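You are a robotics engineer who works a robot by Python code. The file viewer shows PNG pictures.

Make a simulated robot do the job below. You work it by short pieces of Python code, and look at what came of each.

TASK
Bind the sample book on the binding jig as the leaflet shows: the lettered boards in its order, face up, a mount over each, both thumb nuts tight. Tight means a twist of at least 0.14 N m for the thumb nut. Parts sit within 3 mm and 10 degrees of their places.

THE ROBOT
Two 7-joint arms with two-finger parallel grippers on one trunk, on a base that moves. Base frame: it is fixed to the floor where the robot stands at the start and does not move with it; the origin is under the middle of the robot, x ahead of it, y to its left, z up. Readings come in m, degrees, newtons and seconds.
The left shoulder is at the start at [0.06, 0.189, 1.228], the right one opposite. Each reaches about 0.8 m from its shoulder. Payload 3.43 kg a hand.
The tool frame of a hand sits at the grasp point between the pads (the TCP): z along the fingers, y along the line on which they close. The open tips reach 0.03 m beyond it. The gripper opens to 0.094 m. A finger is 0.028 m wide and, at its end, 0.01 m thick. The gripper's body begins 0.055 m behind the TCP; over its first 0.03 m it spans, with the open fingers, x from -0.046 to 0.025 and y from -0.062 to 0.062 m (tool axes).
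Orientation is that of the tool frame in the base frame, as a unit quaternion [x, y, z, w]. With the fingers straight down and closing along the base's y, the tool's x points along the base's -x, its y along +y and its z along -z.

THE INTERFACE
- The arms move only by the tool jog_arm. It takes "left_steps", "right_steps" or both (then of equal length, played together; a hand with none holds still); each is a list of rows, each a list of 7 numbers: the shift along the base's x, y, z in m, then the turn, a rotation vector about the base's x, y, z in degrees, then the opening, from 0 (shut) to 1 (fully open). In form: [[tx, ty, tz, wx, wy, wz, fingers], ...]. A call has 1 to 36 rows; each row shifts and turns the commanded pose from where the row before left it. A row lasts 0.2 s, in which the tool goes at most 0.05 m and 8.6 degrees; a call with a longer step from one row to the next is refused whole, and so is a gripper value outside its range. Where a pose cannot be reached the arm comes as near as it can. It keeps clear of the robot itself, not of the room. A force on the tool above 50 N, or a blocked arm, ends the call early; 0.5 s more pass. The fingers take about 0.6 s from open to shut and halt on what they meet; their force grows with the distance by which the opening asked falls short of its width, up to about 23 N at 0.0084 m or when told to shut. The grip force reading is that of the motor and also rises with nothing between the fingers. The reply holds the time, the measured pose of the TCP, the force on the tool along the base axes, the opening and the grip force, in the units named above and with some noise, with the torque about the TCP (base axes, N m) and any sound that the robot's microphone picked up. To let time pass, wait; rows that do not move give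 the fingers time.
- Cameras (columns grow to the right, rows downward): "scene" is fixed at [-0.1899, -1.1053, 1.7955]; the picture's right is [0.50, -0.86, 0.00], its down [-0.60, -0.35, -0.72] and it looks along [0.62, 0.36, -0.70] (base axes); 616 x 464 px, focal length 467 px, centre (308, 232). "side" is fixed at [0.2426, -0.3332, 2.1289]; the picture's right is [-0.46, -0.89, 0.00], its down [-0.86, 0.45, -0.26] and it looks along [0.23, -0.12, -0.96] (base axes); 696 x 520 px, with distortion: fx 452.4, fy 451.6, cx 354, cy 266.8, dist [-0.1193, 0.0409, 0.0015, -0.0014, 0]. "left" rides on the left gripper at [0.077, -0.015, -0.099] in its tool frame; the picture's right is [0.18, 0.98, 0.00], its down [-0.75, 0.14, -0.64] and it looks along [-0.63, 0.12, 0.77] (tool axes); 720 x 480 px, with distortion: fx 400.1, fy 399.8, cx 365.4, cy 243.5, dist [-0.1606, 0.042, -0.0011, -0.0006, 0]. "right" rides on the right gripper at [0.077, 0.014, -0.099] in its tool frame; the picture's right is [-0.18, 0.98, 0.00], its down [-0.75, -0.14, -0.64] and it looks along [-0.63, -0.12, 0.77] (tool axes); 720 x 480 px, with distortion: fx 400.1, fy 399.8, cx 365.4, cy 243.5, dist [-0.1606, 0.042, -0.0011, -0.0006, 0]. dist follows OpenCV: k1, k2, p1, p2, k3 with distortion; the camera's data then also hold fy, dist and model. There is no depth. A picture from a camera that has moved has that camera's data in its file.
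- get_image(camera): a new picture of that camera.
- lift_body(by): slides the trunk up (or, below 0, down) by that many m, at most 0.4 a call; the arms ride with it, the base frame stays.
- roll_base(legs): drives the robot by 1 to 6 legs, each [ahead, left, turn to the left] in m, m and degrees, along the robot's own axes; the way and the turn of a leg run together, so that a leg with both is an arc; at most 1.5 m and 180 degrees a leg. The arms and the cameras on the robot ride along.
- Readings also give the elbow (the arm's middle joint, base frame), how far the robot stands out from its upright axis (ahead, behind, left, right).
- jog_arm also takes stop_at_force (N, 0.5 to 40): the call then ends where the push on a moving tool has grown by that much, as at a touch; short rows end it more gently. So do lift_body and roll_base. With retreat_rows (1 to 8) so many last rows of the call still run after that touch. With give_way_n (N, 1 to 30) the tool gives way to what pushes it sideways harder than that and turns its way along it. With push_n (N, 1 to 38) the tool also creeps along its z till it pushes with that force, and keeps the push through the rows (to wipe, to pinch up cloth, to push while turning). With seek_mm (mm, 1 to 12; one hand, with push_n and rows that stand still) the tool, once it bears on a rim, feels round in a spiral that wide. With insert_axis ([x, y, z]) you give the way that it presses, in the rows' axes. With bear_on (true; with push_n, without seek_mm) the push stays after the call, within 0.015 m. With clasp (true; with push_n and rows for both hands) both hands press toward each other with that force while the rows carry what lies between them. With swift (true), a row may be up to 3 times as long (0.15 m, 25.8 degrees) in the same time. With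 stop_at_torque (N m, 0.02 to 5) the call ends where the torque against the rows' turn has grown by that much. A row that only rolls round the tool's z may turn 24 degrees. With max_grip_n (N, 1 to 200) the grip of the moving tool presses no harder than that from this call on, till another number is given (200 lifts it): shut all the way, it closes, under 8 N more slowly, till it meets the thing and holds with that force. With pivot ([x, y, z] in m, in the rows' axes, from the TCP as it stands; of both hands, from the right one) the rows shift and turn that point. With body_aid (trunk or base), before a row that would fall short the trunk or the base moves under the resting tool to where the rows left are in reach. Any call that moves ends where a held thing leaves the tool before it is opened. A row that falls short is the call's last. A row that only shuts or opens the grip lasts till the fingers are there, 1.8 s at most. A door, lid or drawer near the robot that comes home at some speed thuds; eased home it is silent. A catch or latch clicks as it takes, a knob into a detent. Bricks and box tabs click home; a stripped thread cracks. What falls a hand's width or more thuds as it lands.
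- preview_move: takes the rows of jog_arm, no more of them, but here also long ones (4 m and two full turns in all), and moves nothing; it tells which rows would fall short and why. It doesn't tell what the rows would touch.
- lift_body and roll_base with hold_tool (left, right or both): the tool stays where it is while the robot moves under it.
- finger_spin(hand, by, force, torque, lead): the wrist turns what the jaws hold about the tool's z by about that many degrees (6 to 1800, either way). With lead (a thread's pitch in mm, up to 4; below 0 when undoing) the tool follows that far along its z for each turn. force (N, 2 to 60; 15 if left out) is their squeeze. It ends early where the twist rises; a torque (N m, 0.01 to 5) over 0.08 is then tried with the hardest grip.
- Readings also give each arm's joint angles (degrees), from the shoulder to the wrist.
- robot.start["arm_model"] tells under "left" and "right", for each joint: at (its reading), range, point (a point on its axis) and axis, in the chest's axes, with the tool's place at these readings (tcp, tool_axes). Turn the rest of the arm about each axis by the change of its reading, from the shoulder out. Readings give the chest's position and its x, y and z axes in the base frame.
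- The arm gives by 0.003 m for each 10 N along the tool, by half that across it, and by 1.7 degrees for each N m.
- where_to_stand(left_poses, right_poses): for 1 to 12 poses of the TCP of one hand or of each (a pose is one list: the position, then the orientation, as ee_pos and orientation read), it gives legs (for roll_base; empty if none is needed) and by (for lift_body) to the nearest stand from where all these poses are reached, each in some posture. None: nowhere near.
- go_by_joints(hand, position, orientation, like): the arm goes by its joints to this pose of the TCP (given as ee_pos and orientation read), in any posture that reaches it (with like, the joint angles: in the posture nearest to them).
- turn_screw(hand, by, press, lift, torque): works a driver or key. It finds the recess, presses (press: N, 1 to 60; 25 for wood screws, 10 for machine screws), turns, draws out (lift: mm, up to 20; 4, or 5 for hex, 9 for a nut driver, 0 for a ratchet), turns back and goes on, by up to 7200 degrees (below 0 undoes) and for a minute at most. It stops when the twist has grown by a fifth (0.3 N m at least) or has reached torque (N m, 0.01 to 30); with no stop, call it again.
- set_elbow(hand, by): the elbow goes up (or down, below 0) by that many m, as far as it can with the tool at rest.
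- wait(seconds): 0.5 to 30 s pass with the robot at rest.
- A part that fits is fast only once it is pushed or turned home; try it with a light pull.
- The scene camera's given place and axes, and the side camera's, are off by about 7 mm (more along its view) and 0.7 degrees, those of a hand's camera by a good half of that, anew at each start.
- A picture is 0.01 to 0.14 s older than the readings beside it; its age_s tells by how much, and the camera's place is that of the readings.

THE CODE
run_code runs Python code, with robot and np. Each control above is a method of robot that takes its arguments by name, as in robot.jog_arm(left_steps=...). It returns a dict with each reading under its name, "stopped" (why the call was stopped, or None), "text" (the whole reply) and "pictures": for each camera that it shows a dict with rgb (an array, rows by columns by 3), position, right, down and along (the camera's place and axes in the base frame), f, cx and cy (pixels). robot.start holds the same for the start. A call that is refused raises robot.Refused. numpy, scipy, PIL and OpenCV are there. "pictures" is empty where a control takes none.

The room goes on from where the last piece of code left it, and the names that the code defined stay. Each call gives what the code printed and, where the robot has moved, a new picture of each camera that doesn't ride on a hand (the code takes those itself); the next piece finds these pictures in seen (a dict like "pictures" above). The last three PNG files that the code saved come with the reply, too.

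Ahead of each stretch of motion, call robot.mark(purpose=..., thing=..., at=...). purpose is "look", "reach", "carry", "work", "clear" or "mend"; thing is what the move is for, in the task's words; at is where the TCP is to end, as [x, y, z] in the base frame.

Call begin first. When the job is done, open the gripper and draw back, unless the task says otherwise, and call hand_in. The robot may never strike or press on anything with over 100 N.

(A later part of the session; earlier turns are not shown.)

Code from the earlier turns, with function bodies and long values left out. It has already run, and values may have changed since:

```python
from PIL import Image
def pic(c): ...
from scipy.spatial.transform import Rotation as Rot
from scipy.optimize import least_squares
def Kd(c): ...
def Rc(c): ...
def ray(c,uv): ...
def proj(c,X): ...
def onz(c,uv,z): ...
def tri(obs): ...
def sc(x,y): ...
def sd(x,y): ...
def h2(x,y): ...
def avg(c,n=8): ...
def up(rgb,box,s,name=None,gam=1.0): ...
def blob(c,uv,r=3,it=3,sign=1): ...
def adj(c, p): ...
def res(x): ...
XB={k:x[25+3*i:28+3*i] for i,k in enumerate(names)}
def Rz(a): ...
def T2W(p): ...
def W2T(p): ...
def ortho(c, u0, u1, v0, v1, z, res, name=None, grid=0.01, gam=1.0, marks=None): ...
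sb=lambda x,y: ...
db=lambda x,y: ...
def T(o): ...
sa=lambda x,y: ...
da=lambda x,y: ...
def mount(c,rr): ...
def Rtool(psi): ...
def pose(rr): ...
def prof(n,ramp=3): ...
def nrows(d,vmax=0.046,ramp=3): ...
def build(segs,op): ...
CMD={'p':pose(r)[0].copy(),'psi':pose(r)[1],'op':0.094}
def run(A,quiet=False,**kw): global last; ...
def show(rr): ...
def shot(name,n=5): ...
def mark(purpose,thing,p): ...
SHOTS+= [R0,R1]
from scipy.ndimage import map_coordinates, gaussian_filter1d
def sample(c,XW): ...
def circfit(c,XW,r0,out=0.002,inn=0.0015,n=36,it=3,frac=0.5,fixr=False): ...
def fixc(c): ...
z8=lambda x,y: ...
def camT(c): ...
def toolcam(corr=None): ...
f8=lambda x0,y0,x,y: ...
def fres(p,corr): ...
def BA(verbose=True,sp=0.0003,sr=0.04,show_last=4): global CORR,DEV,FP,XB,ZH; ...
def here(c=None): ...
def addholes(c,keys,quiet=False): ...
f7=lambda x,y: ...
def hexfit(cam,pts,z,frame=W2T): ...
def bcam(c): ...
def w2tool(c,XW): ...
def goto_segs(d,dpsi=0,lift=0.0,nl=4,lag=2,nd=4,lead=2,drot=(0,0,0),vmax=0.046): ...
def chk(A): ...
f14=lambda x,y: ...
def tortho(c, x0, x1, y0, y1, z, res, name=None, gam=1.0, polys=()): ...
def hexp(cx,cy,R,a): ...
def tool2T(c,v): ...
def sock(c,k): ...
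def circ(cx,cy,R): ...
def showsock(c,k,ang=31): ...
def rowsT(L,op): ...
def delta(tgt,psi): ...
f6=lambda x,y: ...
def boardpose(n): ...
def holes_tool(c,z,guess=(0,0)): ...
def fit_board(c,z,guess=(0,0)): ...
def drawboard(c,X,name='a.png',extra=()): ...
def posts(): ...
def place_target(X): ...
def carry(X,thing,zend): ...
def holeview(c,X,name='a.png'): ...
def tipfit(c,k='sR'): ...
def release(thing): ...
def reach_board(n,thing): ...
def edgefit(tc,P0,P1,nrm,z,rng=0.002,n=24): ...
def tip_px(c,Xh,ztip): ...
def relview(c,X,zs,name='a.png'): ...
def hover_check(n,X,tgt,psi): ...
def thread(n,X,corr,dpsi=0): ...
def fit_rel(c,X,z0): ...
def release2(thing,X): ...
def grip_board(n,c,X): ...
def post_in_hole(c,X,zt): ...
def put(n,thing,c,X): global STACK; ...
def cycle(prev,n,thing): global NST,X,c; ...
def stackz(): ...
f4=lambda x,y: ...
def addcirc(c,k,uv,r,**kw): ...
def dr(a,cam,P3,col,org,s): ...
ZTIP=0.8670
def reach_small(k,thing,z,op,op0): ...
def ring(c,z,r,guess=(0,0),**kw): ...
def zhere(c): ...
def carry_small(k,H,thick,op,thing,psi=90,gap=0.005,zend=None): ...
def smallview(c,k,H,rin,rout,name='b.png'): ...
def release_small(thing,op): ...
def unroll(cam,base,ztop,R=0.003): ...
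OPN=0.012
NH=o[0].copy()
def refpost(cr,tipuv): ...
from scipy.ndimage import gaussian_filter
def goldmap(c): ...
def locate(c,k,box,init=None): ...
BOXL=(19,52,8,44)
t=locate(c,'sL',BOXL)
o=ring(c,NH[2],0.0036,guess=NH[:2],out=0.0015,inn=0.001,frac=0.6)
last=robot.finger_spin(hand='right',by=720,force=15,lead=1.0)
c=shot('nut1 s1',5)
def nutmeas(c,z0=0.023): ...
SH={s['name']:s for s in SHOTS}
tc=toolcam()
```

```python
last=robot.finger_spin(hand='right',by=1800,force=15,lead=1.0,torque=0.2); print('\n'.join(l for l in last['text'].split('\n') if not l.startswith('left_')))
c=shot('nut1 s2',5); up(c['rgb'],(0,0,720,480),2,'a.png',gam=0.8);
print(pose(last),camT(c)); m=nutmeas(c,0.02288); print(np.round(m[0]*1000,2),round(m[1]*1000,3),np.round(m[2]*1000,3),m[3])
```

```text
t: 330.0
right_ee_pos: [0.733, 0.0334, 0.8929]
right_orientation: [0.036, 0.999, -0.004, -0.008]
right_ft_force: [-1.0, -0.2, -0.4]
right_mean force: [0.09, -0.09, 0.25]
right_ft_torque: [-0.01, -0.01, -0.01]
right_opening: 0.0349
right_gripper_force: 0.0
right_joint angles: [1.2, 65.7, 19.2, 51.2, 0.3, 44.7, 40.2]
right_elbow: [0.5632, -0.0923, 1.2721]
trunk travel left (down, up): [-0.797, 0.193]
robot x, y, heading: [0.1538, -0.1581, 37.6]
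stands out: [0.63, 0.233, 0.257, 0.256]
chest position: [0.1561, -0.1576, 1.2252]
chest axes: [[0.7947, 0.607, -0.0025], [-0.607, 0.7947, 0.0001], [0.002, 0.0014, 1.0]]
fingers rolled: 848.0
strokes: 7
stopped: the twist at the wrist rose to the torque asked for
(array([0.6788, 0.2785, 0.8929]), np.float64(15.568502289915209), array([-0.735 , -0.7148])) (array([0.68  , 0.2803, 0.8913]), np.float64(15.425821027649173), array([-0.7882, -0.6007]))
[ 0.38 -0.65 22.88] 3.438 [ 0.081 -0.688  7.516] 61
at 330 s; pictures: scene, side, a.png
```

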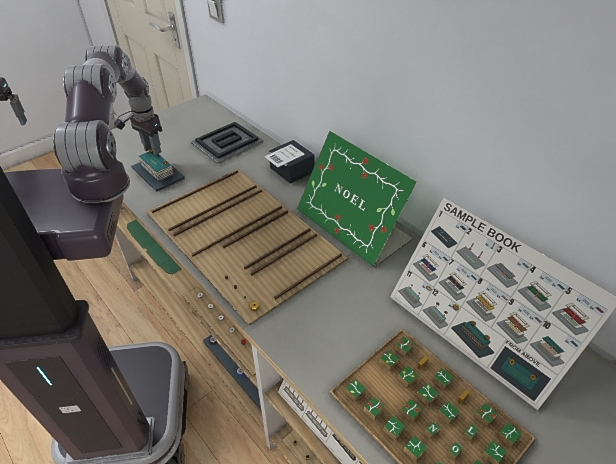

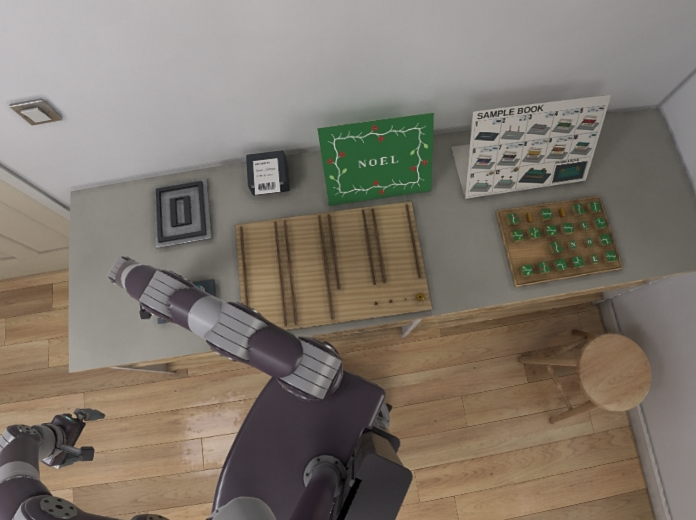

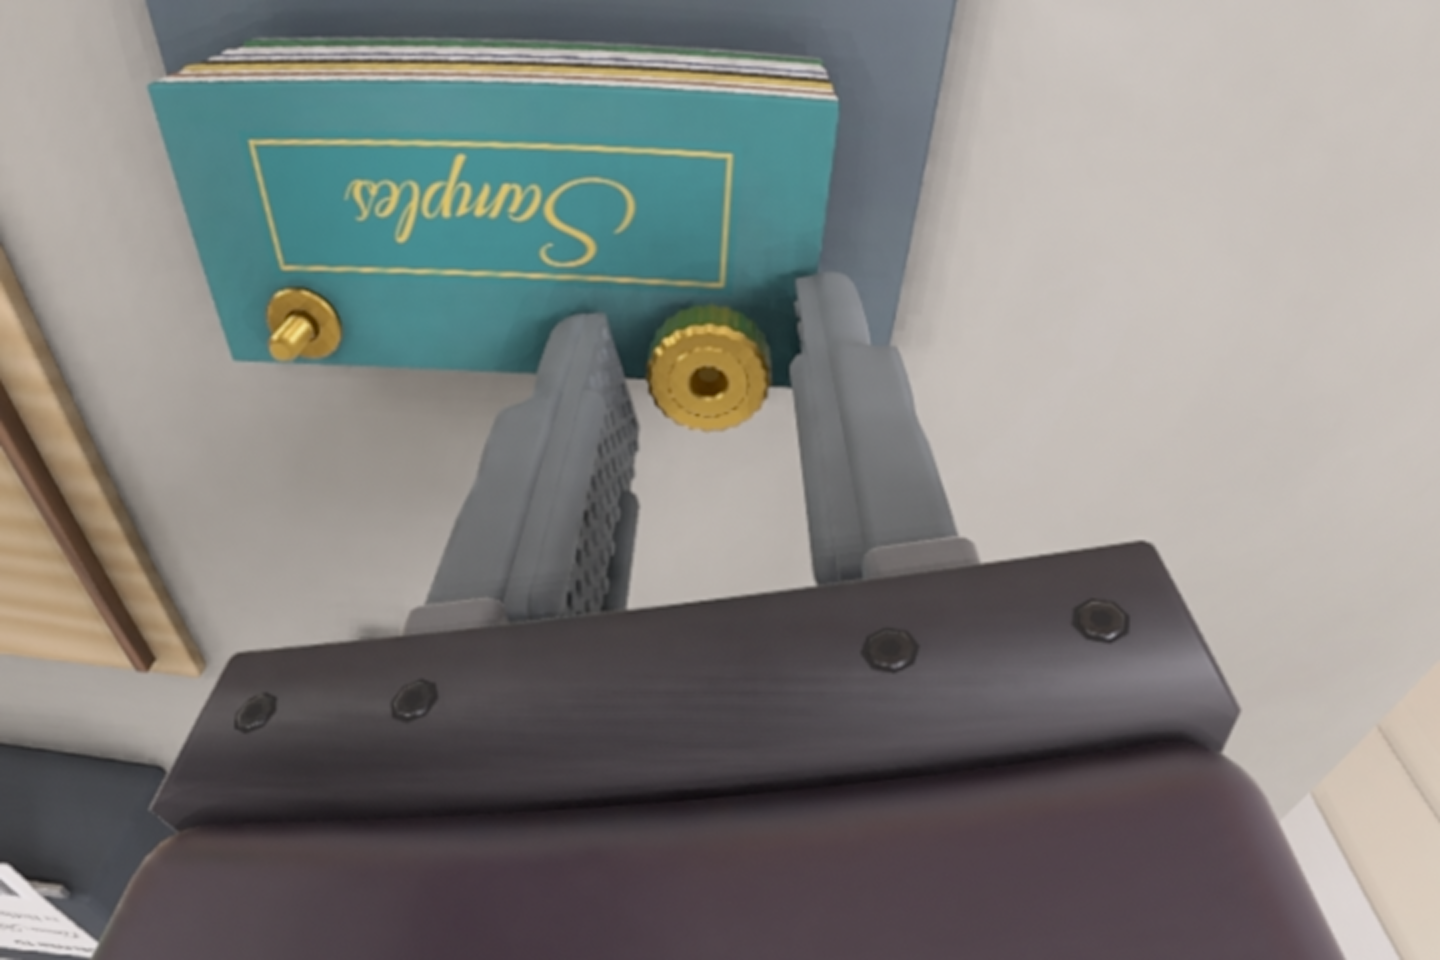

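```python
up(c['rgb'],(310,135,400,230),10,'a.png',gam=0.7)
up(c['rgb'],(120,130,190,195),12,'b.png',gam=0.8)
# cover pose from its edges
tc=toolcam(); tc['rgb']=c['rgb']
cor=[h2(150,84),h2(838,99),h2(233,360)]  # FR, FL, BR
Xc=onz(tc,cor,0.0375); print(Xc*1000,np.linalg.norm(Xc[0]-Xc[1]),np.linalg.norm(Xc[0]-Xc[2]))
ex=(Xc[1]-Xc[0])[:2]/np.linalg.norm((Xc[1]-Xc[0])[:2]); ey=(Xc[2]-Xc[0])[:2]/np.linalg.norm((Xc[2]-Xc[0])[:2]); O=Xc[0][:2]
def tealedge(P0,P1,n_):
    out=[]; s=np.arange(-0.002,0.002,0.00005)
    for t_ in np.linspace(0,1,25):
        Q=np.c_[P0+(P1-P0)*t_+np.outer(s,n_),np.full(len(s),0.0375)]; S=sample(tc,Q); g=gaussian_filter1d(S[:,0],3,order=1,mode='nearest')
        out.append(proj(tc,Q[np.argmax(g)])[0])
    return np.array(out)
EF=tealedge(O+ex*.005,O+ex*.119,-ey); EB=tealedge(O+ey*.058+ex*.03,O+ey*.058+ex*.075,ey); ER=tealedge(O+ey*.004,O+ey*.054,-ex); EL=tealedge(O+ex*.124+ey*.004,O+ex*.124+ey*.033,ex)
def cres(p):
    R=Rot.from_rotvec(p[3:]).as_matrix()@np.array([np.r_[ex,0],np.r_[-ex[1],ex[0],0]*np.sign(np.cross(ex,ey)),[0,0,1.]]).T; r=[]
    for E,ax,val in((EF,1,0),(EB,1,.058),(ER,0,0),(EL,0,.124)):
        v=ray(tc,E); o=tc['position']; t_=((p[:3]-o)@R[:,2])/(v@R[:,2]); L=(o+v*t_[:,None]-p[:3])@R; r.append(L[:,ax]-val)
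    cres.R=R
    return np.concatenate(r+[p[3:5]*0.0])
s=least_squares(cres,np.r_[O,0.0375,0,0,0],loss='cauchy',f_scale=0.0001,x_scale=1e-3); cres(s.x); R=cres.R; print(s.x[:3]*1000,np.degrees(s.x[3:]),np.median(np.abs(s.fun))*1000)
def height_on_axis(uv,hx):
    B=s.x[:3]+R@[hx,0.048,0]; v=ray(tc,uv)[0]; M=np.c_[v,R[:,2]]; sol_,*_=np.linalg.lstsq(M,B-tc['position'],rcond=None)
    return sol_[1]*1000,((tc['position']+v*sol_[0]-B)@R)[:2]*1000,B*1000
print('nut top over cover',height_on_axis(proj(tc,np.r_[m[2][:2],0.02288])[0],0.104))
print('right tip over cover',height_on_axis(h2(283,349),0.020))
```

```text
[[  72.4423  -87.4968   37.5   ]
 [  43.1912   30.049    37.5   ]
 [  17.1712 -102.8272   37.5   ]] 0.12113073631806276 0.057357802849514784
[ 72.925  -89.2698  39.054 ] [-0.5059 -1.0839  0.1234] 0.04836991134404443
nut top over cover (np.float64(16.157889107219734), array([-0.1276, -0.0017]), array([ 1.0594, -0.1029, 36.908 ]))
right tip over cover (np.float64(11.140497444394443), array([-0.0218, -0.0238]), array([ 21.509 , -81.5682,  38.0129]))
at 330 s; pictures: a.png, b.png
```

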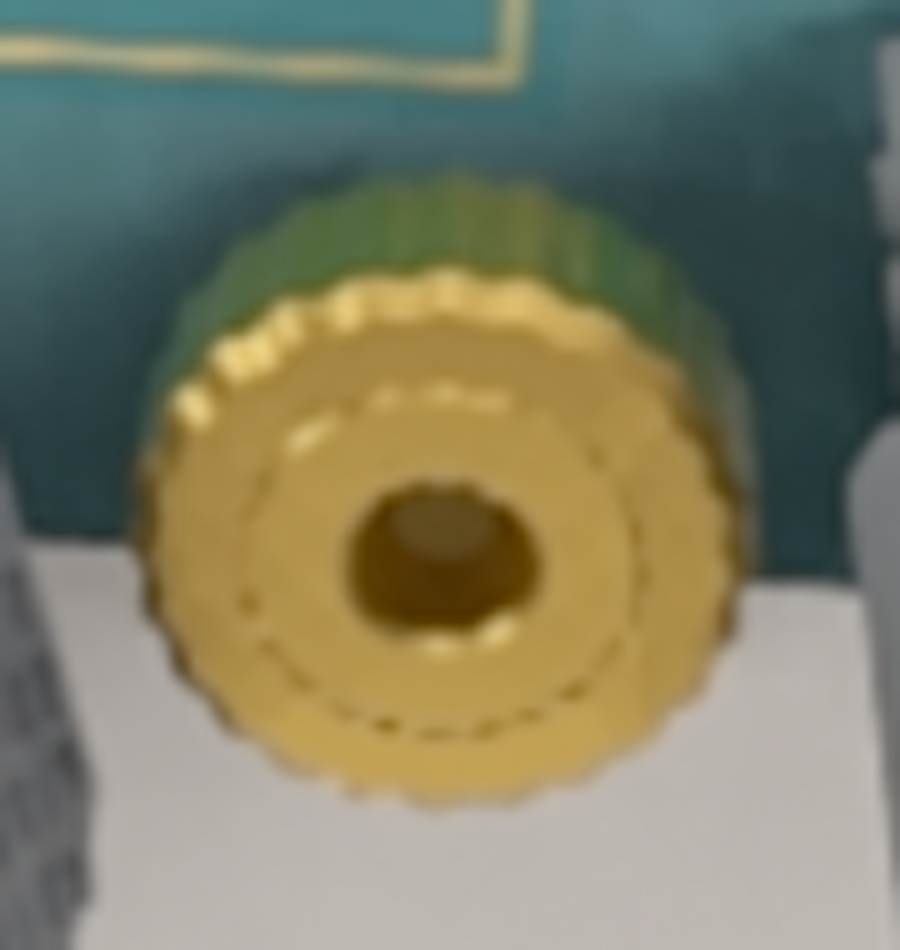

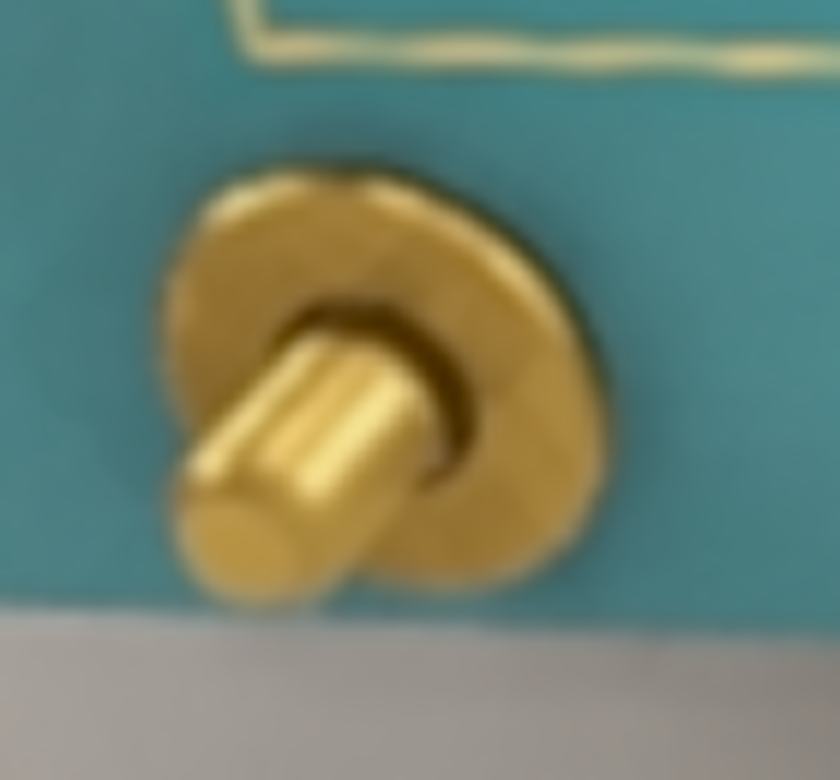

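```python
def patch(cam,u0,u1,v0,v1,z,res=0.0003):
    U,V=np.meshgrid(np.arange(u0,u1,res),np.arange(v0,v1,res)); S=sample(cam,T2W(np.c_[U.ravel(),V.ravel(),np.full(U.size,z)])).reshape(U.shape+(3,))
    g=np.log(S[:,:,0]+5)-np.log(S[:,:,2]+5); g2=np.log(S.sum(2)); g2=gaussian_filter(g2,1.5)-gaussian_filter(g2,12)
    return (g2-g2.mean())/g2.std()
for a_,b_,box in(('p2 pre','yellow pre',(0.548,0.600,-0.268,-0.240)),('p1 grip','yellow pre',(0.585,0.615,-0.29,-0.255)),('p1 hover','yellow pre',(0.585,0.615,-0.29,-0.255)),('p2 pre','yellow pre',(0.588,0.615,-0.325,-0.295))):
    sc_=[(z,(patch(bcam(SH[a_]),*box,z)*patch(bcam(SH[b_]),*box,z)).mean()) for z in np.arange(0.801,0.8115,0.0005)]
    print(a_,b_,sorted(sc_,key=lambda t:-t[1])[:2])
ortho(bcam(SH['p2 pre']),0.525,0.565,-0.33,-0.27,0.806,0.0001,'a.png',0.005)
ortho(bcam(SH['yellow pre']),0.525,0.565,-0.33,-0.27,0.806,0.0001,'b.png',0.005)
Image.fromarray(np.hstack([np.array(Image.open('a.png')),np.array(Image.open('b.png'))])).save('a.png')
up(SH['nut1 pre']['rgb'],(240,0,480,240),5,'b.png',gam=0.7)
Sn=avg('scene',8); up(Sn['rgb'],(125,135,195,200),14,'c.png',gam=0.8);
```

```text
p2 pre yellow pre [(np.float64(0.8029999999999998), np.float64(0.14728285109145228)), (np.float64(0.8024999999999999), np.float64(0.14583075929324463))]
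p1 grip yellow pre [(np.float64(0.8059999999999995), np.float64(0.016064492574421326)), (np.float64(0.8054999999999995), np.float64(0.01292623314926594))]
p1 hover yellow pre [(np.float64(0.8054999999999995), np.float64(0.15935280859763856)), (np.float64(0.8059999999999995), np.float64(0.15861355480192066))]
p2 pre yellow pre [(np.float64(0.8044999999999997), np.float64(0.7987389180803506)), (np.float64(0.8039999999999997), np.float64(0.7919625415577637))]
at 330 s; pictures: a.png, b.png, c.png
```

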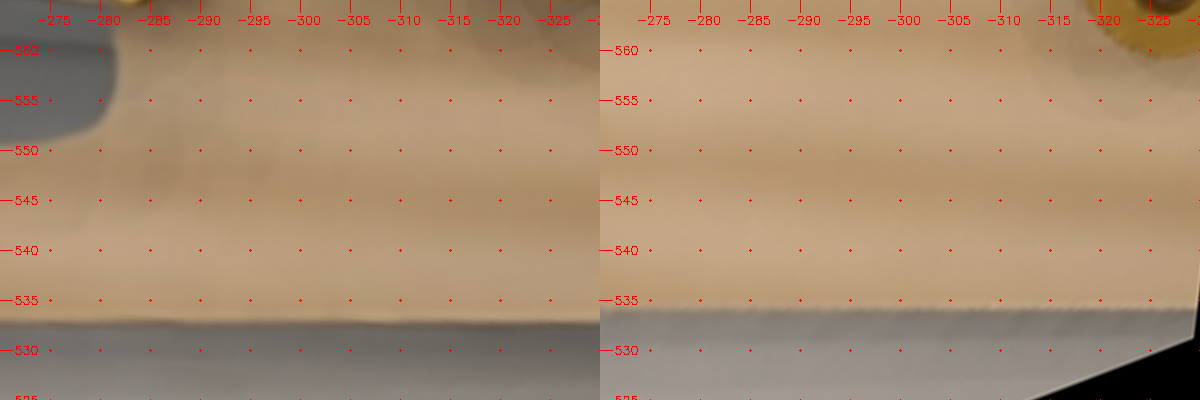

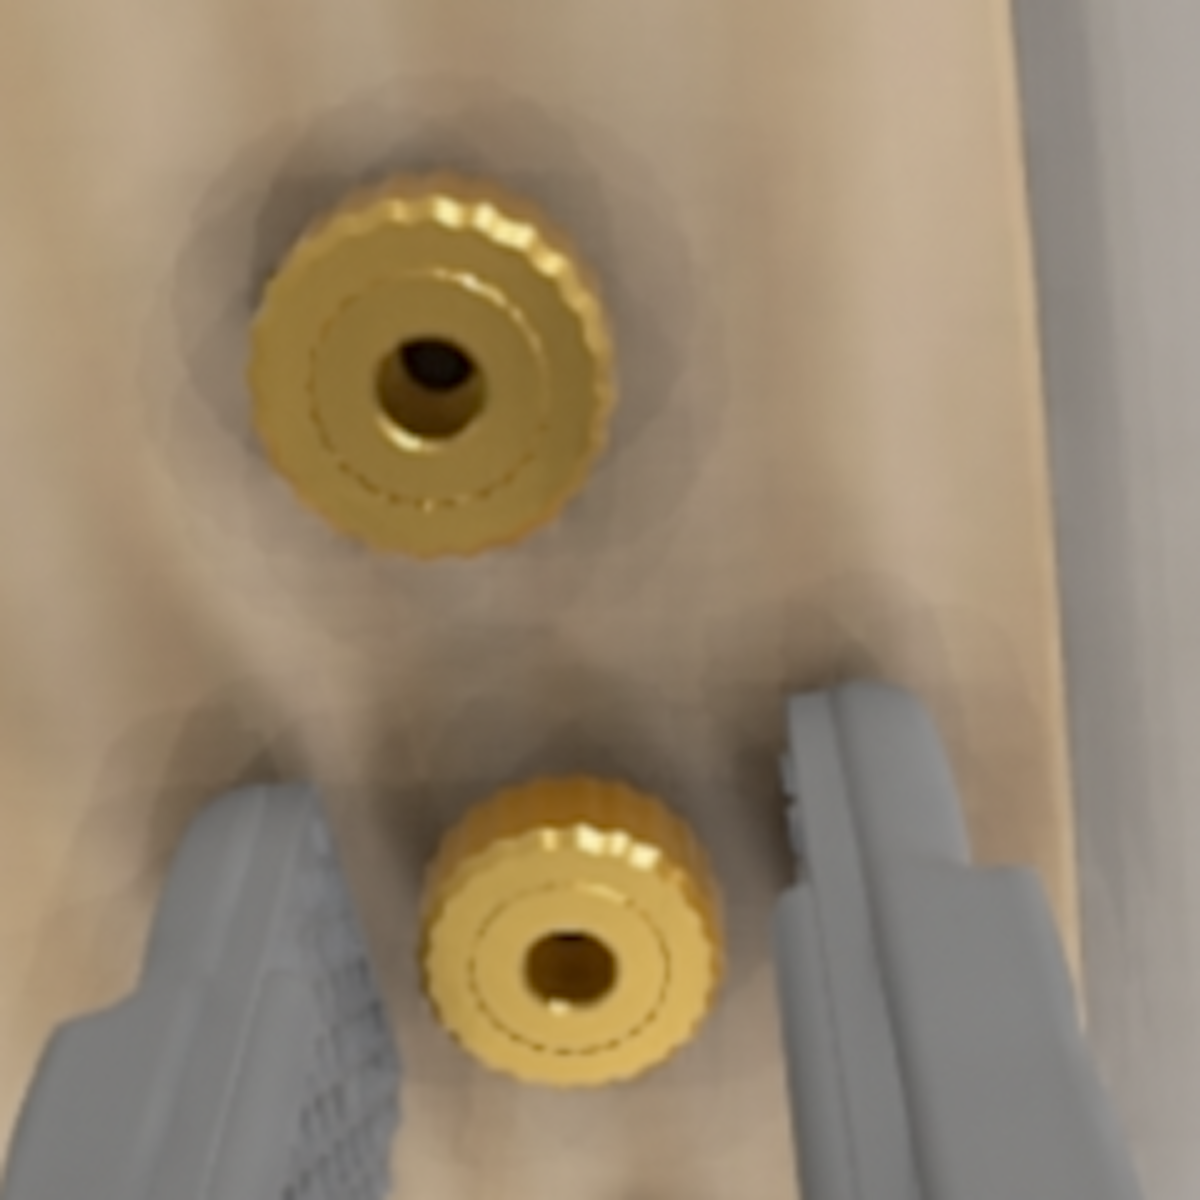

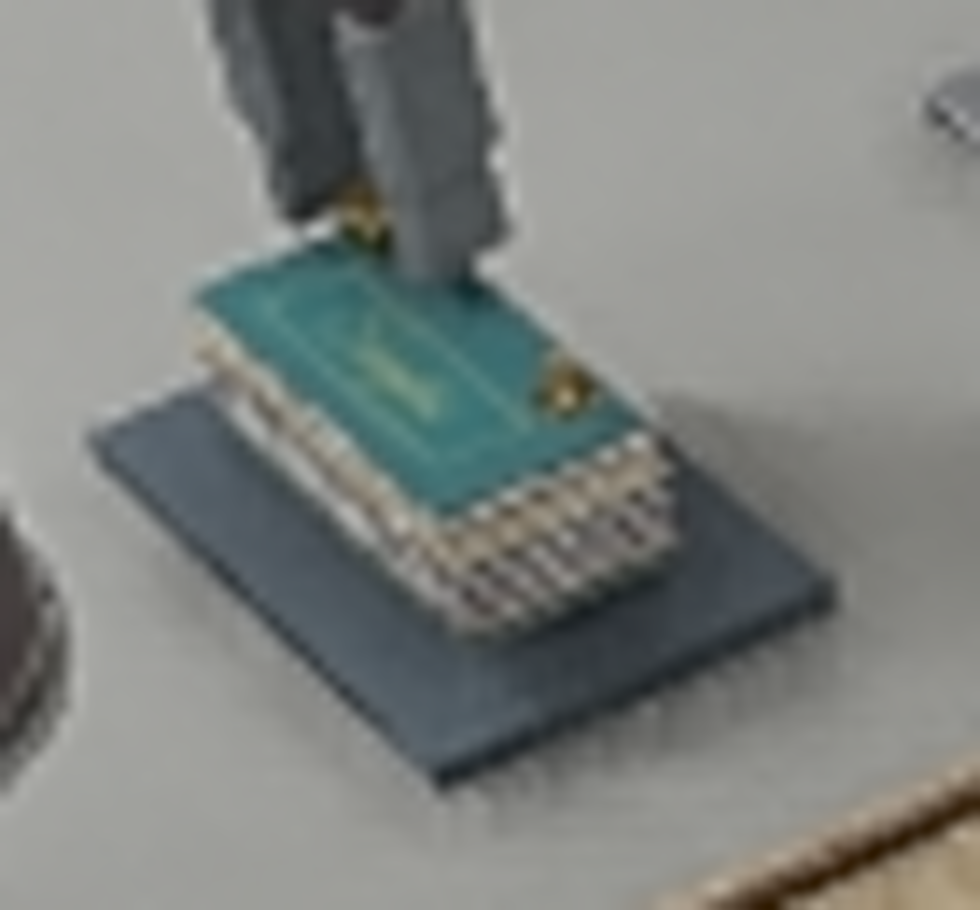

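```python
cS2=c; covS2=(s.x.copy(),R.copy())
p,psi,tl=here(c); p=(camT(c)[0]+pose(last)[0])/2; print(p,psi,tl)
OFF=np.zeros(3); PSIOFF=0; CMD['p']=p.copy(); CMD['psi']=psi; CMD['op']=0.035
PSN=psi
tgt=np.r_[W2T(XB['nut2'])[:2],0.8410]; d,dp=delta(tgt,PSN)
mark('clear','first thumb nut',p+[0,0,0.02])
segs,N=goto_segs(d,0,lift=0.022,nl=3,lag=2,nd=6,lead=3,drot=(-tl[1]*0.8,tl[0]*0.8,0))
A=build(segs,[(0,0.035),(N,0.035)]); chk(A); print(np.round(W2T(np.cumsum(A[:,:3],0))*1000)[[0,1,2,3,4,-7,-6,-5,-4,-3,-2,-1]])
mark('reach','second thumb nut',tgt); run(A); c=shot('nut2 pre',4); print(camT(c))
zn=(camT(c)[0][2]+pose(last)[0][2])/2-XB['nut2'][2]; m=nutmeas(c,zn); print(np.round(m[0]*1000,2),round(m[1]*1000,3),np.round(m[2]*1000,3),m[3])
tortho(c,-0.02,0.024,-0.025,0.025,zn,0.00006,'b.png',gam=0.8,polys=[(circ(m[0][0],m[0][1],m[1]),(255,0,0)),(circ(m[0][0],m[0][1],0.011),(255,0,0))]);
```

```text
[0.6794 0.2794 0.8921] 15.468625406328982 [-0.7722 -0.6349]
[[   0.    0.    4.]
 [   0.    0.   18.]
 [  -1.   -8.   22.]
 [  -5.  -36.   22.]
 [ -11.  -79.   22.]
 [-102. -704.   18.]
 [-106. -732.    5.]
 [-107. -740.  -15.]
 [-107. -740.  -34.]
 [-107. -740.  -48.]
 [-107. -740.  -51.]
 [-107. -740.  -51.]]
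t 336.2 stop None | p [ 570.8924 -460.9331  842.    ] psi 15.57 tilt [-0.18 -0.18] | cmd [ 572.015  -460.7425  841.    ] 15.47 | F [-0.7  1.   0.9] op 0.0349 gf 0.1
    ["right joints allow a turn about the tool's z of: [250.0, -100.0]"]
(array([ 0.5709, -0.4603,  0.8414]), np.float64(15.588866693175635), array([-0.1539, -0.0879]))
[-0.41  0.49 23.78] 5.41 [-0.12   0.327  7.327] 51
at 336 s; pictures: scene, side, b.png
```

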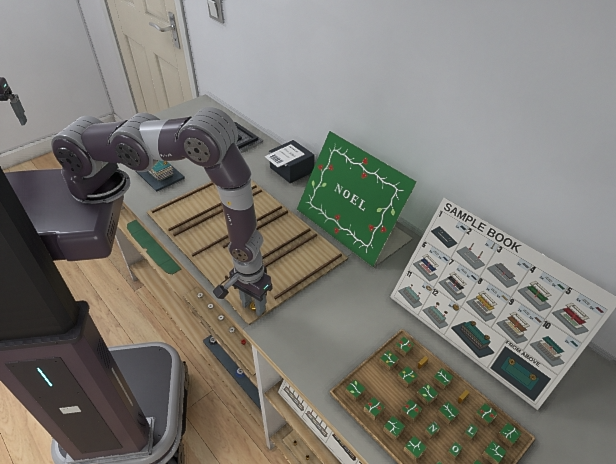

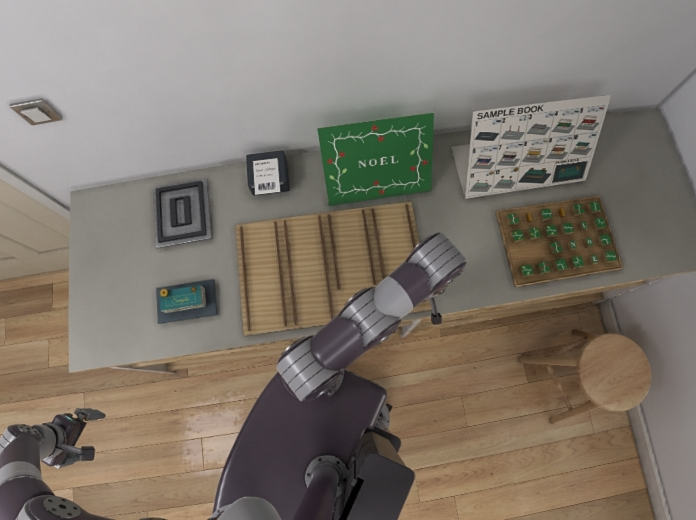

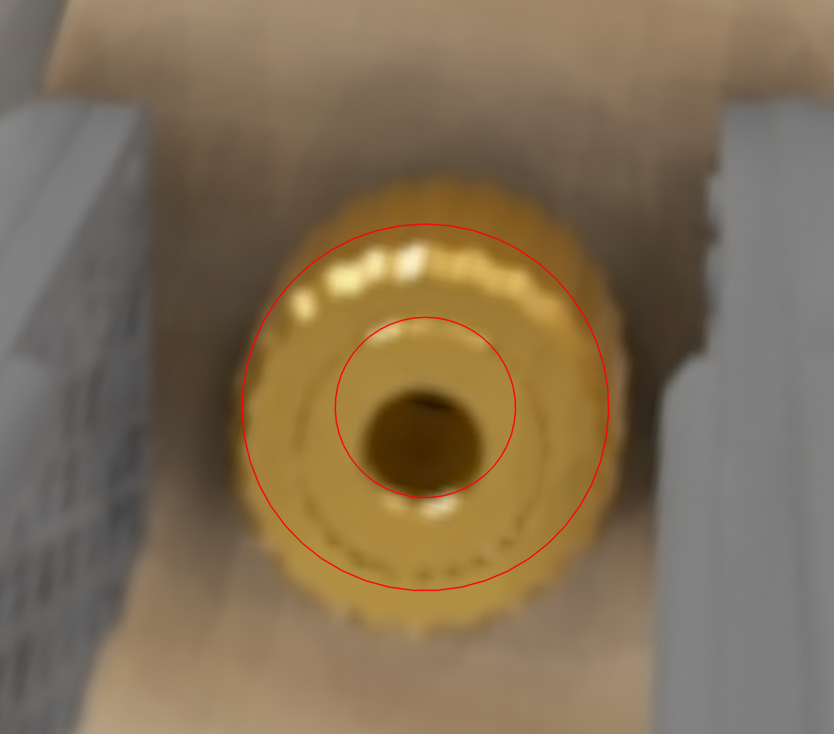

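```python
d=tool2T(c,[-0.0029,0.0004,0.0007])*1000; print(d)
run(np.vstack([rowsT([tuple(d)],0.031),rowsT([(0,0,0)],0.028),rowsT([(0,0,0)],OPN)])); c=shot('nut2 grip',4); print(camT(c))
zn=np.mean([camT(c)[0][2],pose(last)[0][2],0.8417-0.0007])-XB['nut2'][2]; m=nutmeas(c,zn); print(np.round(m[0]*1000,2),round(m[1]*1000,3),np.round(m[2]*1000,3),m[3])
NH=np.r_[m[2][:2],zn]
tortho(c,-0.02,0.024,-0.025,0.025,zn,0.00006,'b.png',gam=0.8,polys=[(circ(NH[0],NH[1],r_),(255,0,0)) for r_ in(0.0036,0.011)]);
```

```text
[ 2.6839  1.1635 -0.709 ]
t 337.3 stop None | p [ 573.1786 -459.902   840.    ] psi 15.57 tilt [-0.22 -0.07] | cmd [ 574.6989 -459.579   840.291 ] 15.47 | F [-1.  -0.2 -1.3] op 0.0204 gf 19.9
    ["right joints allow a turn about the tool's z of: [250.0, -100.0]"]
(array([ 0.5748, -0.4582,  0.8384]), np.float64(15.706099935208636), array([-0.3278, -0.0279]))
[ 1.83 -0.08 21.9 ] 3.35 [1.479 0.078 7.552] 49
at 337 s; pictures: scene, side, b.png
```

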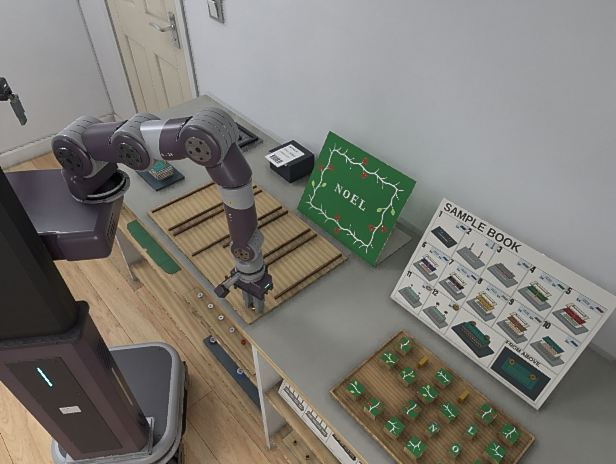

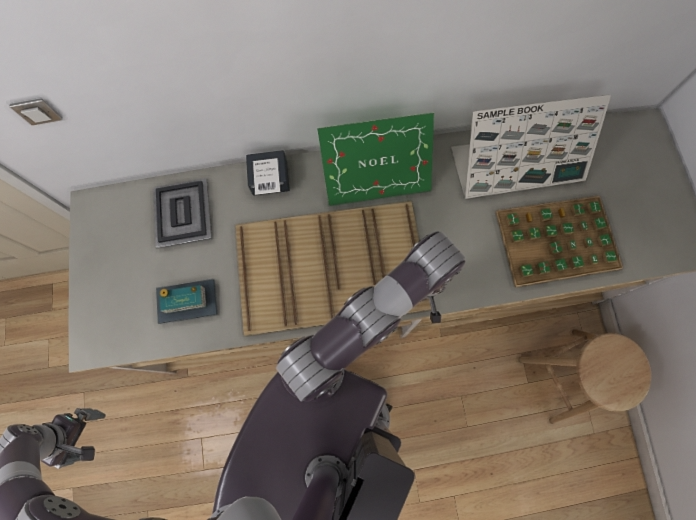

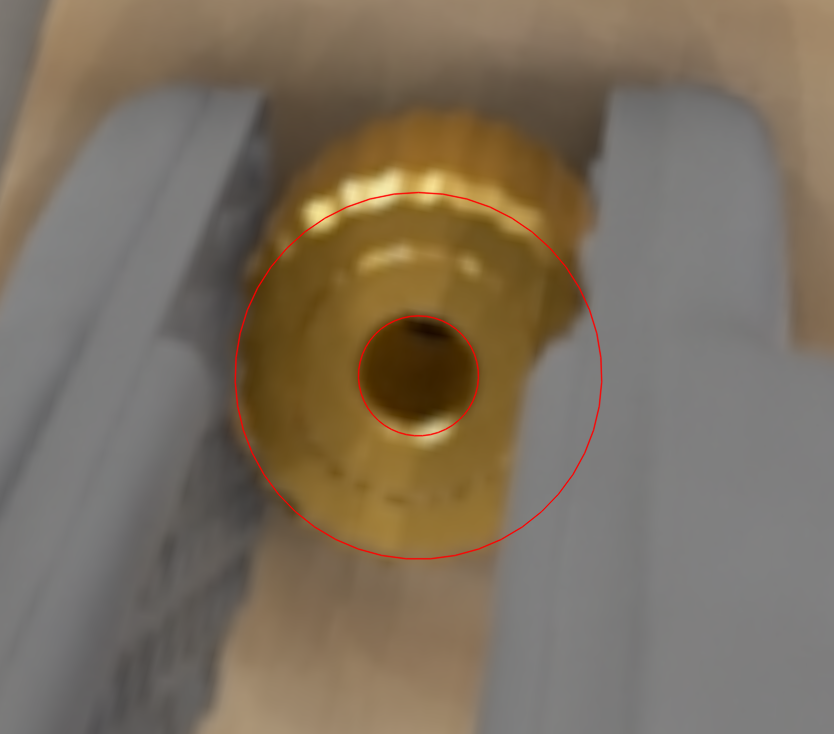

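```python
NH=np.array([0.0013,0.0,0.0222])
OFF=np.array([-0.0003,0.0005,0.0])
tgt=carry_small('sR',NH,0.013,OPN,'second thumb nut onto the right post',psi=CMD['psi'],gap=0.0045,zend=ZTIP+0.029); c=shot('nut2 hover',5)
print('to go',(tgt-camT(c)[0])*1000,(tgt-pose(last)[0])*1000,camT(c)[1:],pose(last)[1:])
m=nutmeas(c,NH[2]); print(np.round(m[0]*1000,2),round(m[1]*1000,3),np.round(m[2]*1000,3),m[3])
up(c['rgb'],(0,0,720,480),2,'a.png',gam=0.8);
```

```text
t 342.6 stop None | p [679.4268 191.7549 908.6   ] psi 15.57 tilt [-0.11 -0.03] | cmd [680.5338 193.2496 906.7   ] 15.47 | F [-0.2  0.3 -0.5] op 0.0204 gf 20.1
    ["right joints allow a turn about the tool's z of: [140.0, -200.0]"]
to go [0.9676 1.9884 0.1539] [ 0.807   1.9948 -1.9   ] (np.float64(15.655816128982375), array([-0.0371, -0.0071])) (np.float64(15.572356416110647), array([-0.1092, -0.0347]))
[ 1.12 -0.04 22.2 ] 3.589 [ 1.112 -0.06   7.446] 46
at 343 s; pictures: scene, side, a.png
```

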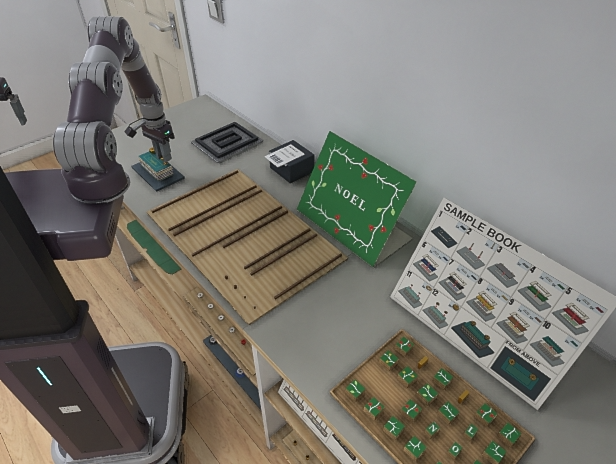

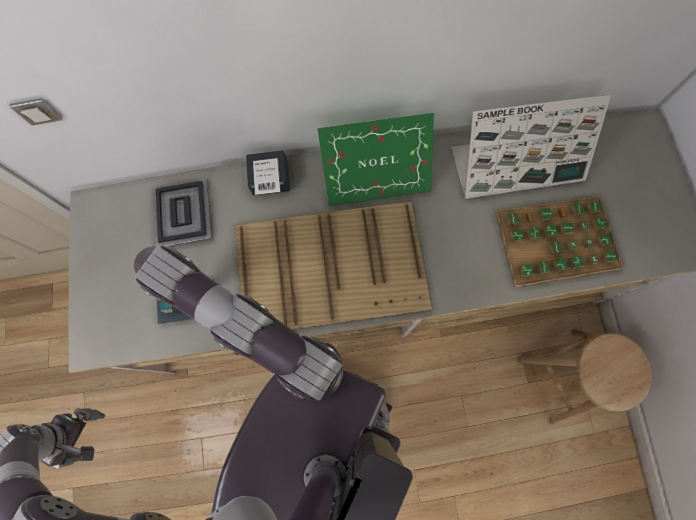

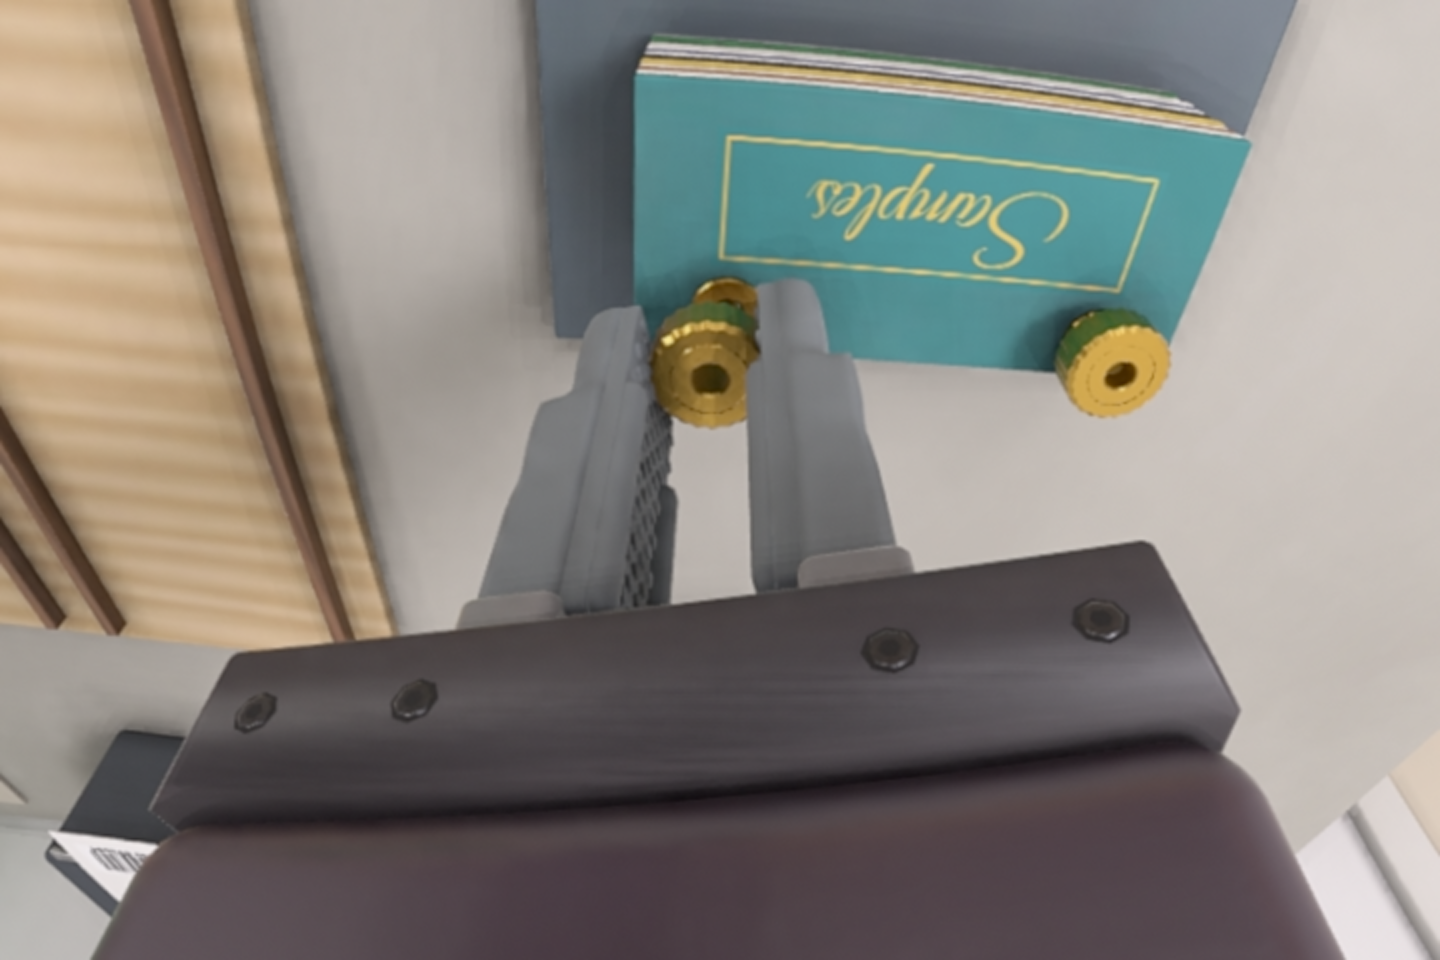

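```python
def coverfit(c,cor=None,z0=None,prev=None):
    tc=toolcam(); tc['rgb']=c['rgb']
    if prev is None:
        Xc=onz(tc,cor,z0); ex=(Xc[1]-Xc[0])/np.linalg.norm(Xc[1]-Xc[0]); ey=np.array([-ex[1],ex[0],0]); ey*=np.sign(-ey[0]); O=Xc[0]; R0=np.array([ex,ey,[0,0,1.]]).T
    else: O,R0=prev
    for it in range(2):
        def edge(a,b,n_):
            out=[]; s_=np.arange(-0.002,0.002,0.00005)*(1.5 if it==0 else 0.5)
            for t_ in np.linspace(0,1,25):
                L=np.array(a)+(np.array(b)-a)*t_+np.outer(s_,n_); Q=O+np.c_[L,0*s_]@R0.T; S=sample(tc,Q); g=gaussian_filter1d(S[:,0],3,order=1,mode='nearest')
                out.append(proj(tc,Q[np.argmax(g)])[0])
            return np.array(out)
        Es=[(edge((.005,0),(.119,0),(0,-1)),1,0),(edge((.052,.058),(.085,.058),(0,1)),1,.058),(edge((0,.004),(0,.04),(-1,0)),0,0),(edge((.124,.004),(.124,.045),(1,0)),0,.124)]
        def f(p):
            R=Rot.from_rotvec(p[3:]).as_matrix()@R0; r=[]
            for E,ax,val in Es:
                v=ray(tc,E); o=tc['position']; t_=((p[:3]-o)@R[:,2])/(v@R[:,2]); r.append(((o+v*t_[:,None]-p[:3])@R)[:,ax]-val)
            return np.concatenate(r+[R[:2,2]*0.03])
        s=least_squares(f,np.r_[O,0,0,0],loss='cauchy',f_scale=0.0001,x_scale=1e-3); O=s.x[:3]; R0=Rot.from_rotvec(s.x[3:]).as_matrix()@R0
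    print('cover tilt',np.round(np.degrees(R0[:2,2]),2),'err',round(np.median(np.abs(s.fun))*1000,3))
    return O,R0
cov=coverfit(c,[h2(635,76),h2(1251,141)],0.053)
def postin(cov,h=0.0118): return cov[0]+cov[1]@[0.020,0.048,-h]
t=postin(cov); NH=np.array([0.00115,-0.00005,0.0222]); print('post',t*1000,'to go',tool2T(c,t-NH)*1000)
tc=toolcam(); tc['rgb']=c['rgb']
o=circfit(tc,cov[0]+cov[1]@[0.020,0.048,-0.002],0.0079,out=0.0012,inn=0.0012,frac=0.9,fixr=True); print('washer',o[0]*1000,o[2])
# left nut, two views
o=circfit(tc,onz(tc,h2(1119,374),0.038)[0],0.0036,out=0.001,inn=0.001,frac=0.6); uvB=proj(tc,o[0])[0]
def incover(cov,uv): return (tc['position']-cov[0])@cov[1],ray(tc,uv)[0]@cov[1]
cov2=coverfit(cS2,prev=(covS2[0][:3],covS2[1])); mS=nutmeas(cS2,0.02288)
A_=np.zeros((3,3));b_=np.zeros(3)
for cv_,uv in((cov,uvB),(cov2,proj(tc,np.r_[mS[2][:2],0.02288])[0])):
    o_,v=incover(cv_,uv); M=np.eye(3)-np.outer(v,v); A_+=M; b_+=M@o_
print('left nut top in cover frame',np.linalg.solve(A_,b_)*1000)
up(c['rgb'],(510,135,600,220),10,'a.png',gam=0.7);
```

```text
cover tilt [ 0.05 -0.28] err 0.047
post [-0.2119  1.8749 39.8373] to go [  0.7805   2.2188 -17.6381]
washer [ 0.2134  2.6072 49.6372] 0.0003390485464108981
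cover tilt [-1.26  0.08] err 0.097
left nut top in cover frame [103.7057  47.0993 -17.6928]
at 343 s; pictures: a.png
```

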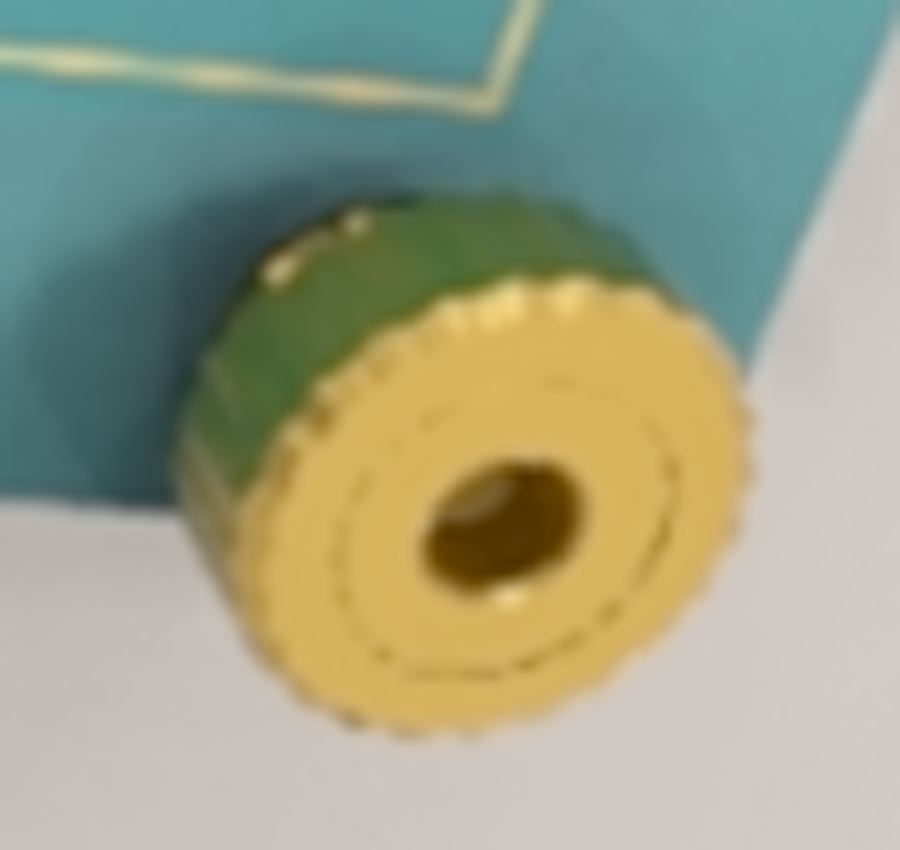

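```python
SH={s['name']:s for s in SHOTS}
a=np.hstack([up(SH[n]['rgb'],(0,0,720,330),1.05,gam=0.8) for n in('nut1 pre','nut2 pre')]); b=np.hstack([up(SH[n]['rgb'],(0,0,720,330),1.05,gam=0.8) for n in('w2 pre','w1 pre')])
Image.fromarray(np.vstack([a,b])).save('a.png')
def borefit(c,k,uv=None):
    cc=fixc(c); X0=XB[k] if uv is None else onz(cc,uv,XB[k][2])[0]
    u=blob(c,proj(cc,X0)[0],14); X0=onz(cc,u,XB[k][2])[0]
    o=circfit(cc,X0,0.0036,out=0.001,inn=0.001,frac=0.5)
    an=np.linspace(0,2*np.pi,72,endpoint=False); rs=np.arange(0.0062,0.0087,0.00002); E=[]
    for a_ in an:
        Q=o[0]+np.c_[rs*np.cos(a_),rs*np.sin(a_),0*rs]; s=gaussian_filter1d(sample(cc,Q).sum(1),4,mode='nearest'); s=s-np.linspace(s[0],s[-1],len(s)); j=np.argmin(s)
        if s[j]<-6: E.append(Q[j,:2])
    E=np.array(E); s=least_squares(lambda p:np.hypot(*(E-p[:2]).T)-p[2],np.r_[o[0][:2],0.0074],loss='cauchy',f_scale=0.00008,x_scale=1e-3)
    G=np.r_[s.x[:2],XB[k][2]]; print(c['name'],k,'bore',np.round(W2T(o[0])*1000,2),round(o[1]*1000,2),'ring',np.round(W2T(G)*1000,2),round(s.x[2]*1000,3),len(E))
    return proj(cc,(G+o[0])/2)[0]
NO=[(n,k,borefit(SH[n],k)) for n,k in(('blue pre','nut1'),('blue pre','nut2'),('w2 pre','nut1'),('nut1 pre','nut1'),('nut1 pre','nut2'),('nut2 pre','nut2'))]
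```

```text
blue pre nut1 bore [ 570.97 -416.54  817.91] 3.61 ring [ 570.95 -416.49  817.91] 7.416 66
blue pre nut2 bore [ 570.97 -461.03  817.91] 3.62 ring [ 570.97 -460.99  817.91] 7.435 71
w2 pre nut1 bore [ 572.83 -417.26  817.91] 3.36 ring [ 572.99 -417.02  817.91] 7.275 34
nut1 pre nut1 bore [ 573.48 -416.21  817.91] 3.55 ring [ 573.52 -416.17  817.91] 7.381 66
nut1 pre nut2 bore [ 573.49 -460.47  817.91] 3.38 ring [ 573.58 -460.31  817.91] 7.367 37
nut2 pre nut2 bore [ 573.06 -459.34  817.91] 3.38 ring [ 573.39 -459.28  817.91] 7.418 70
at 343 s; pictures: a.png
```

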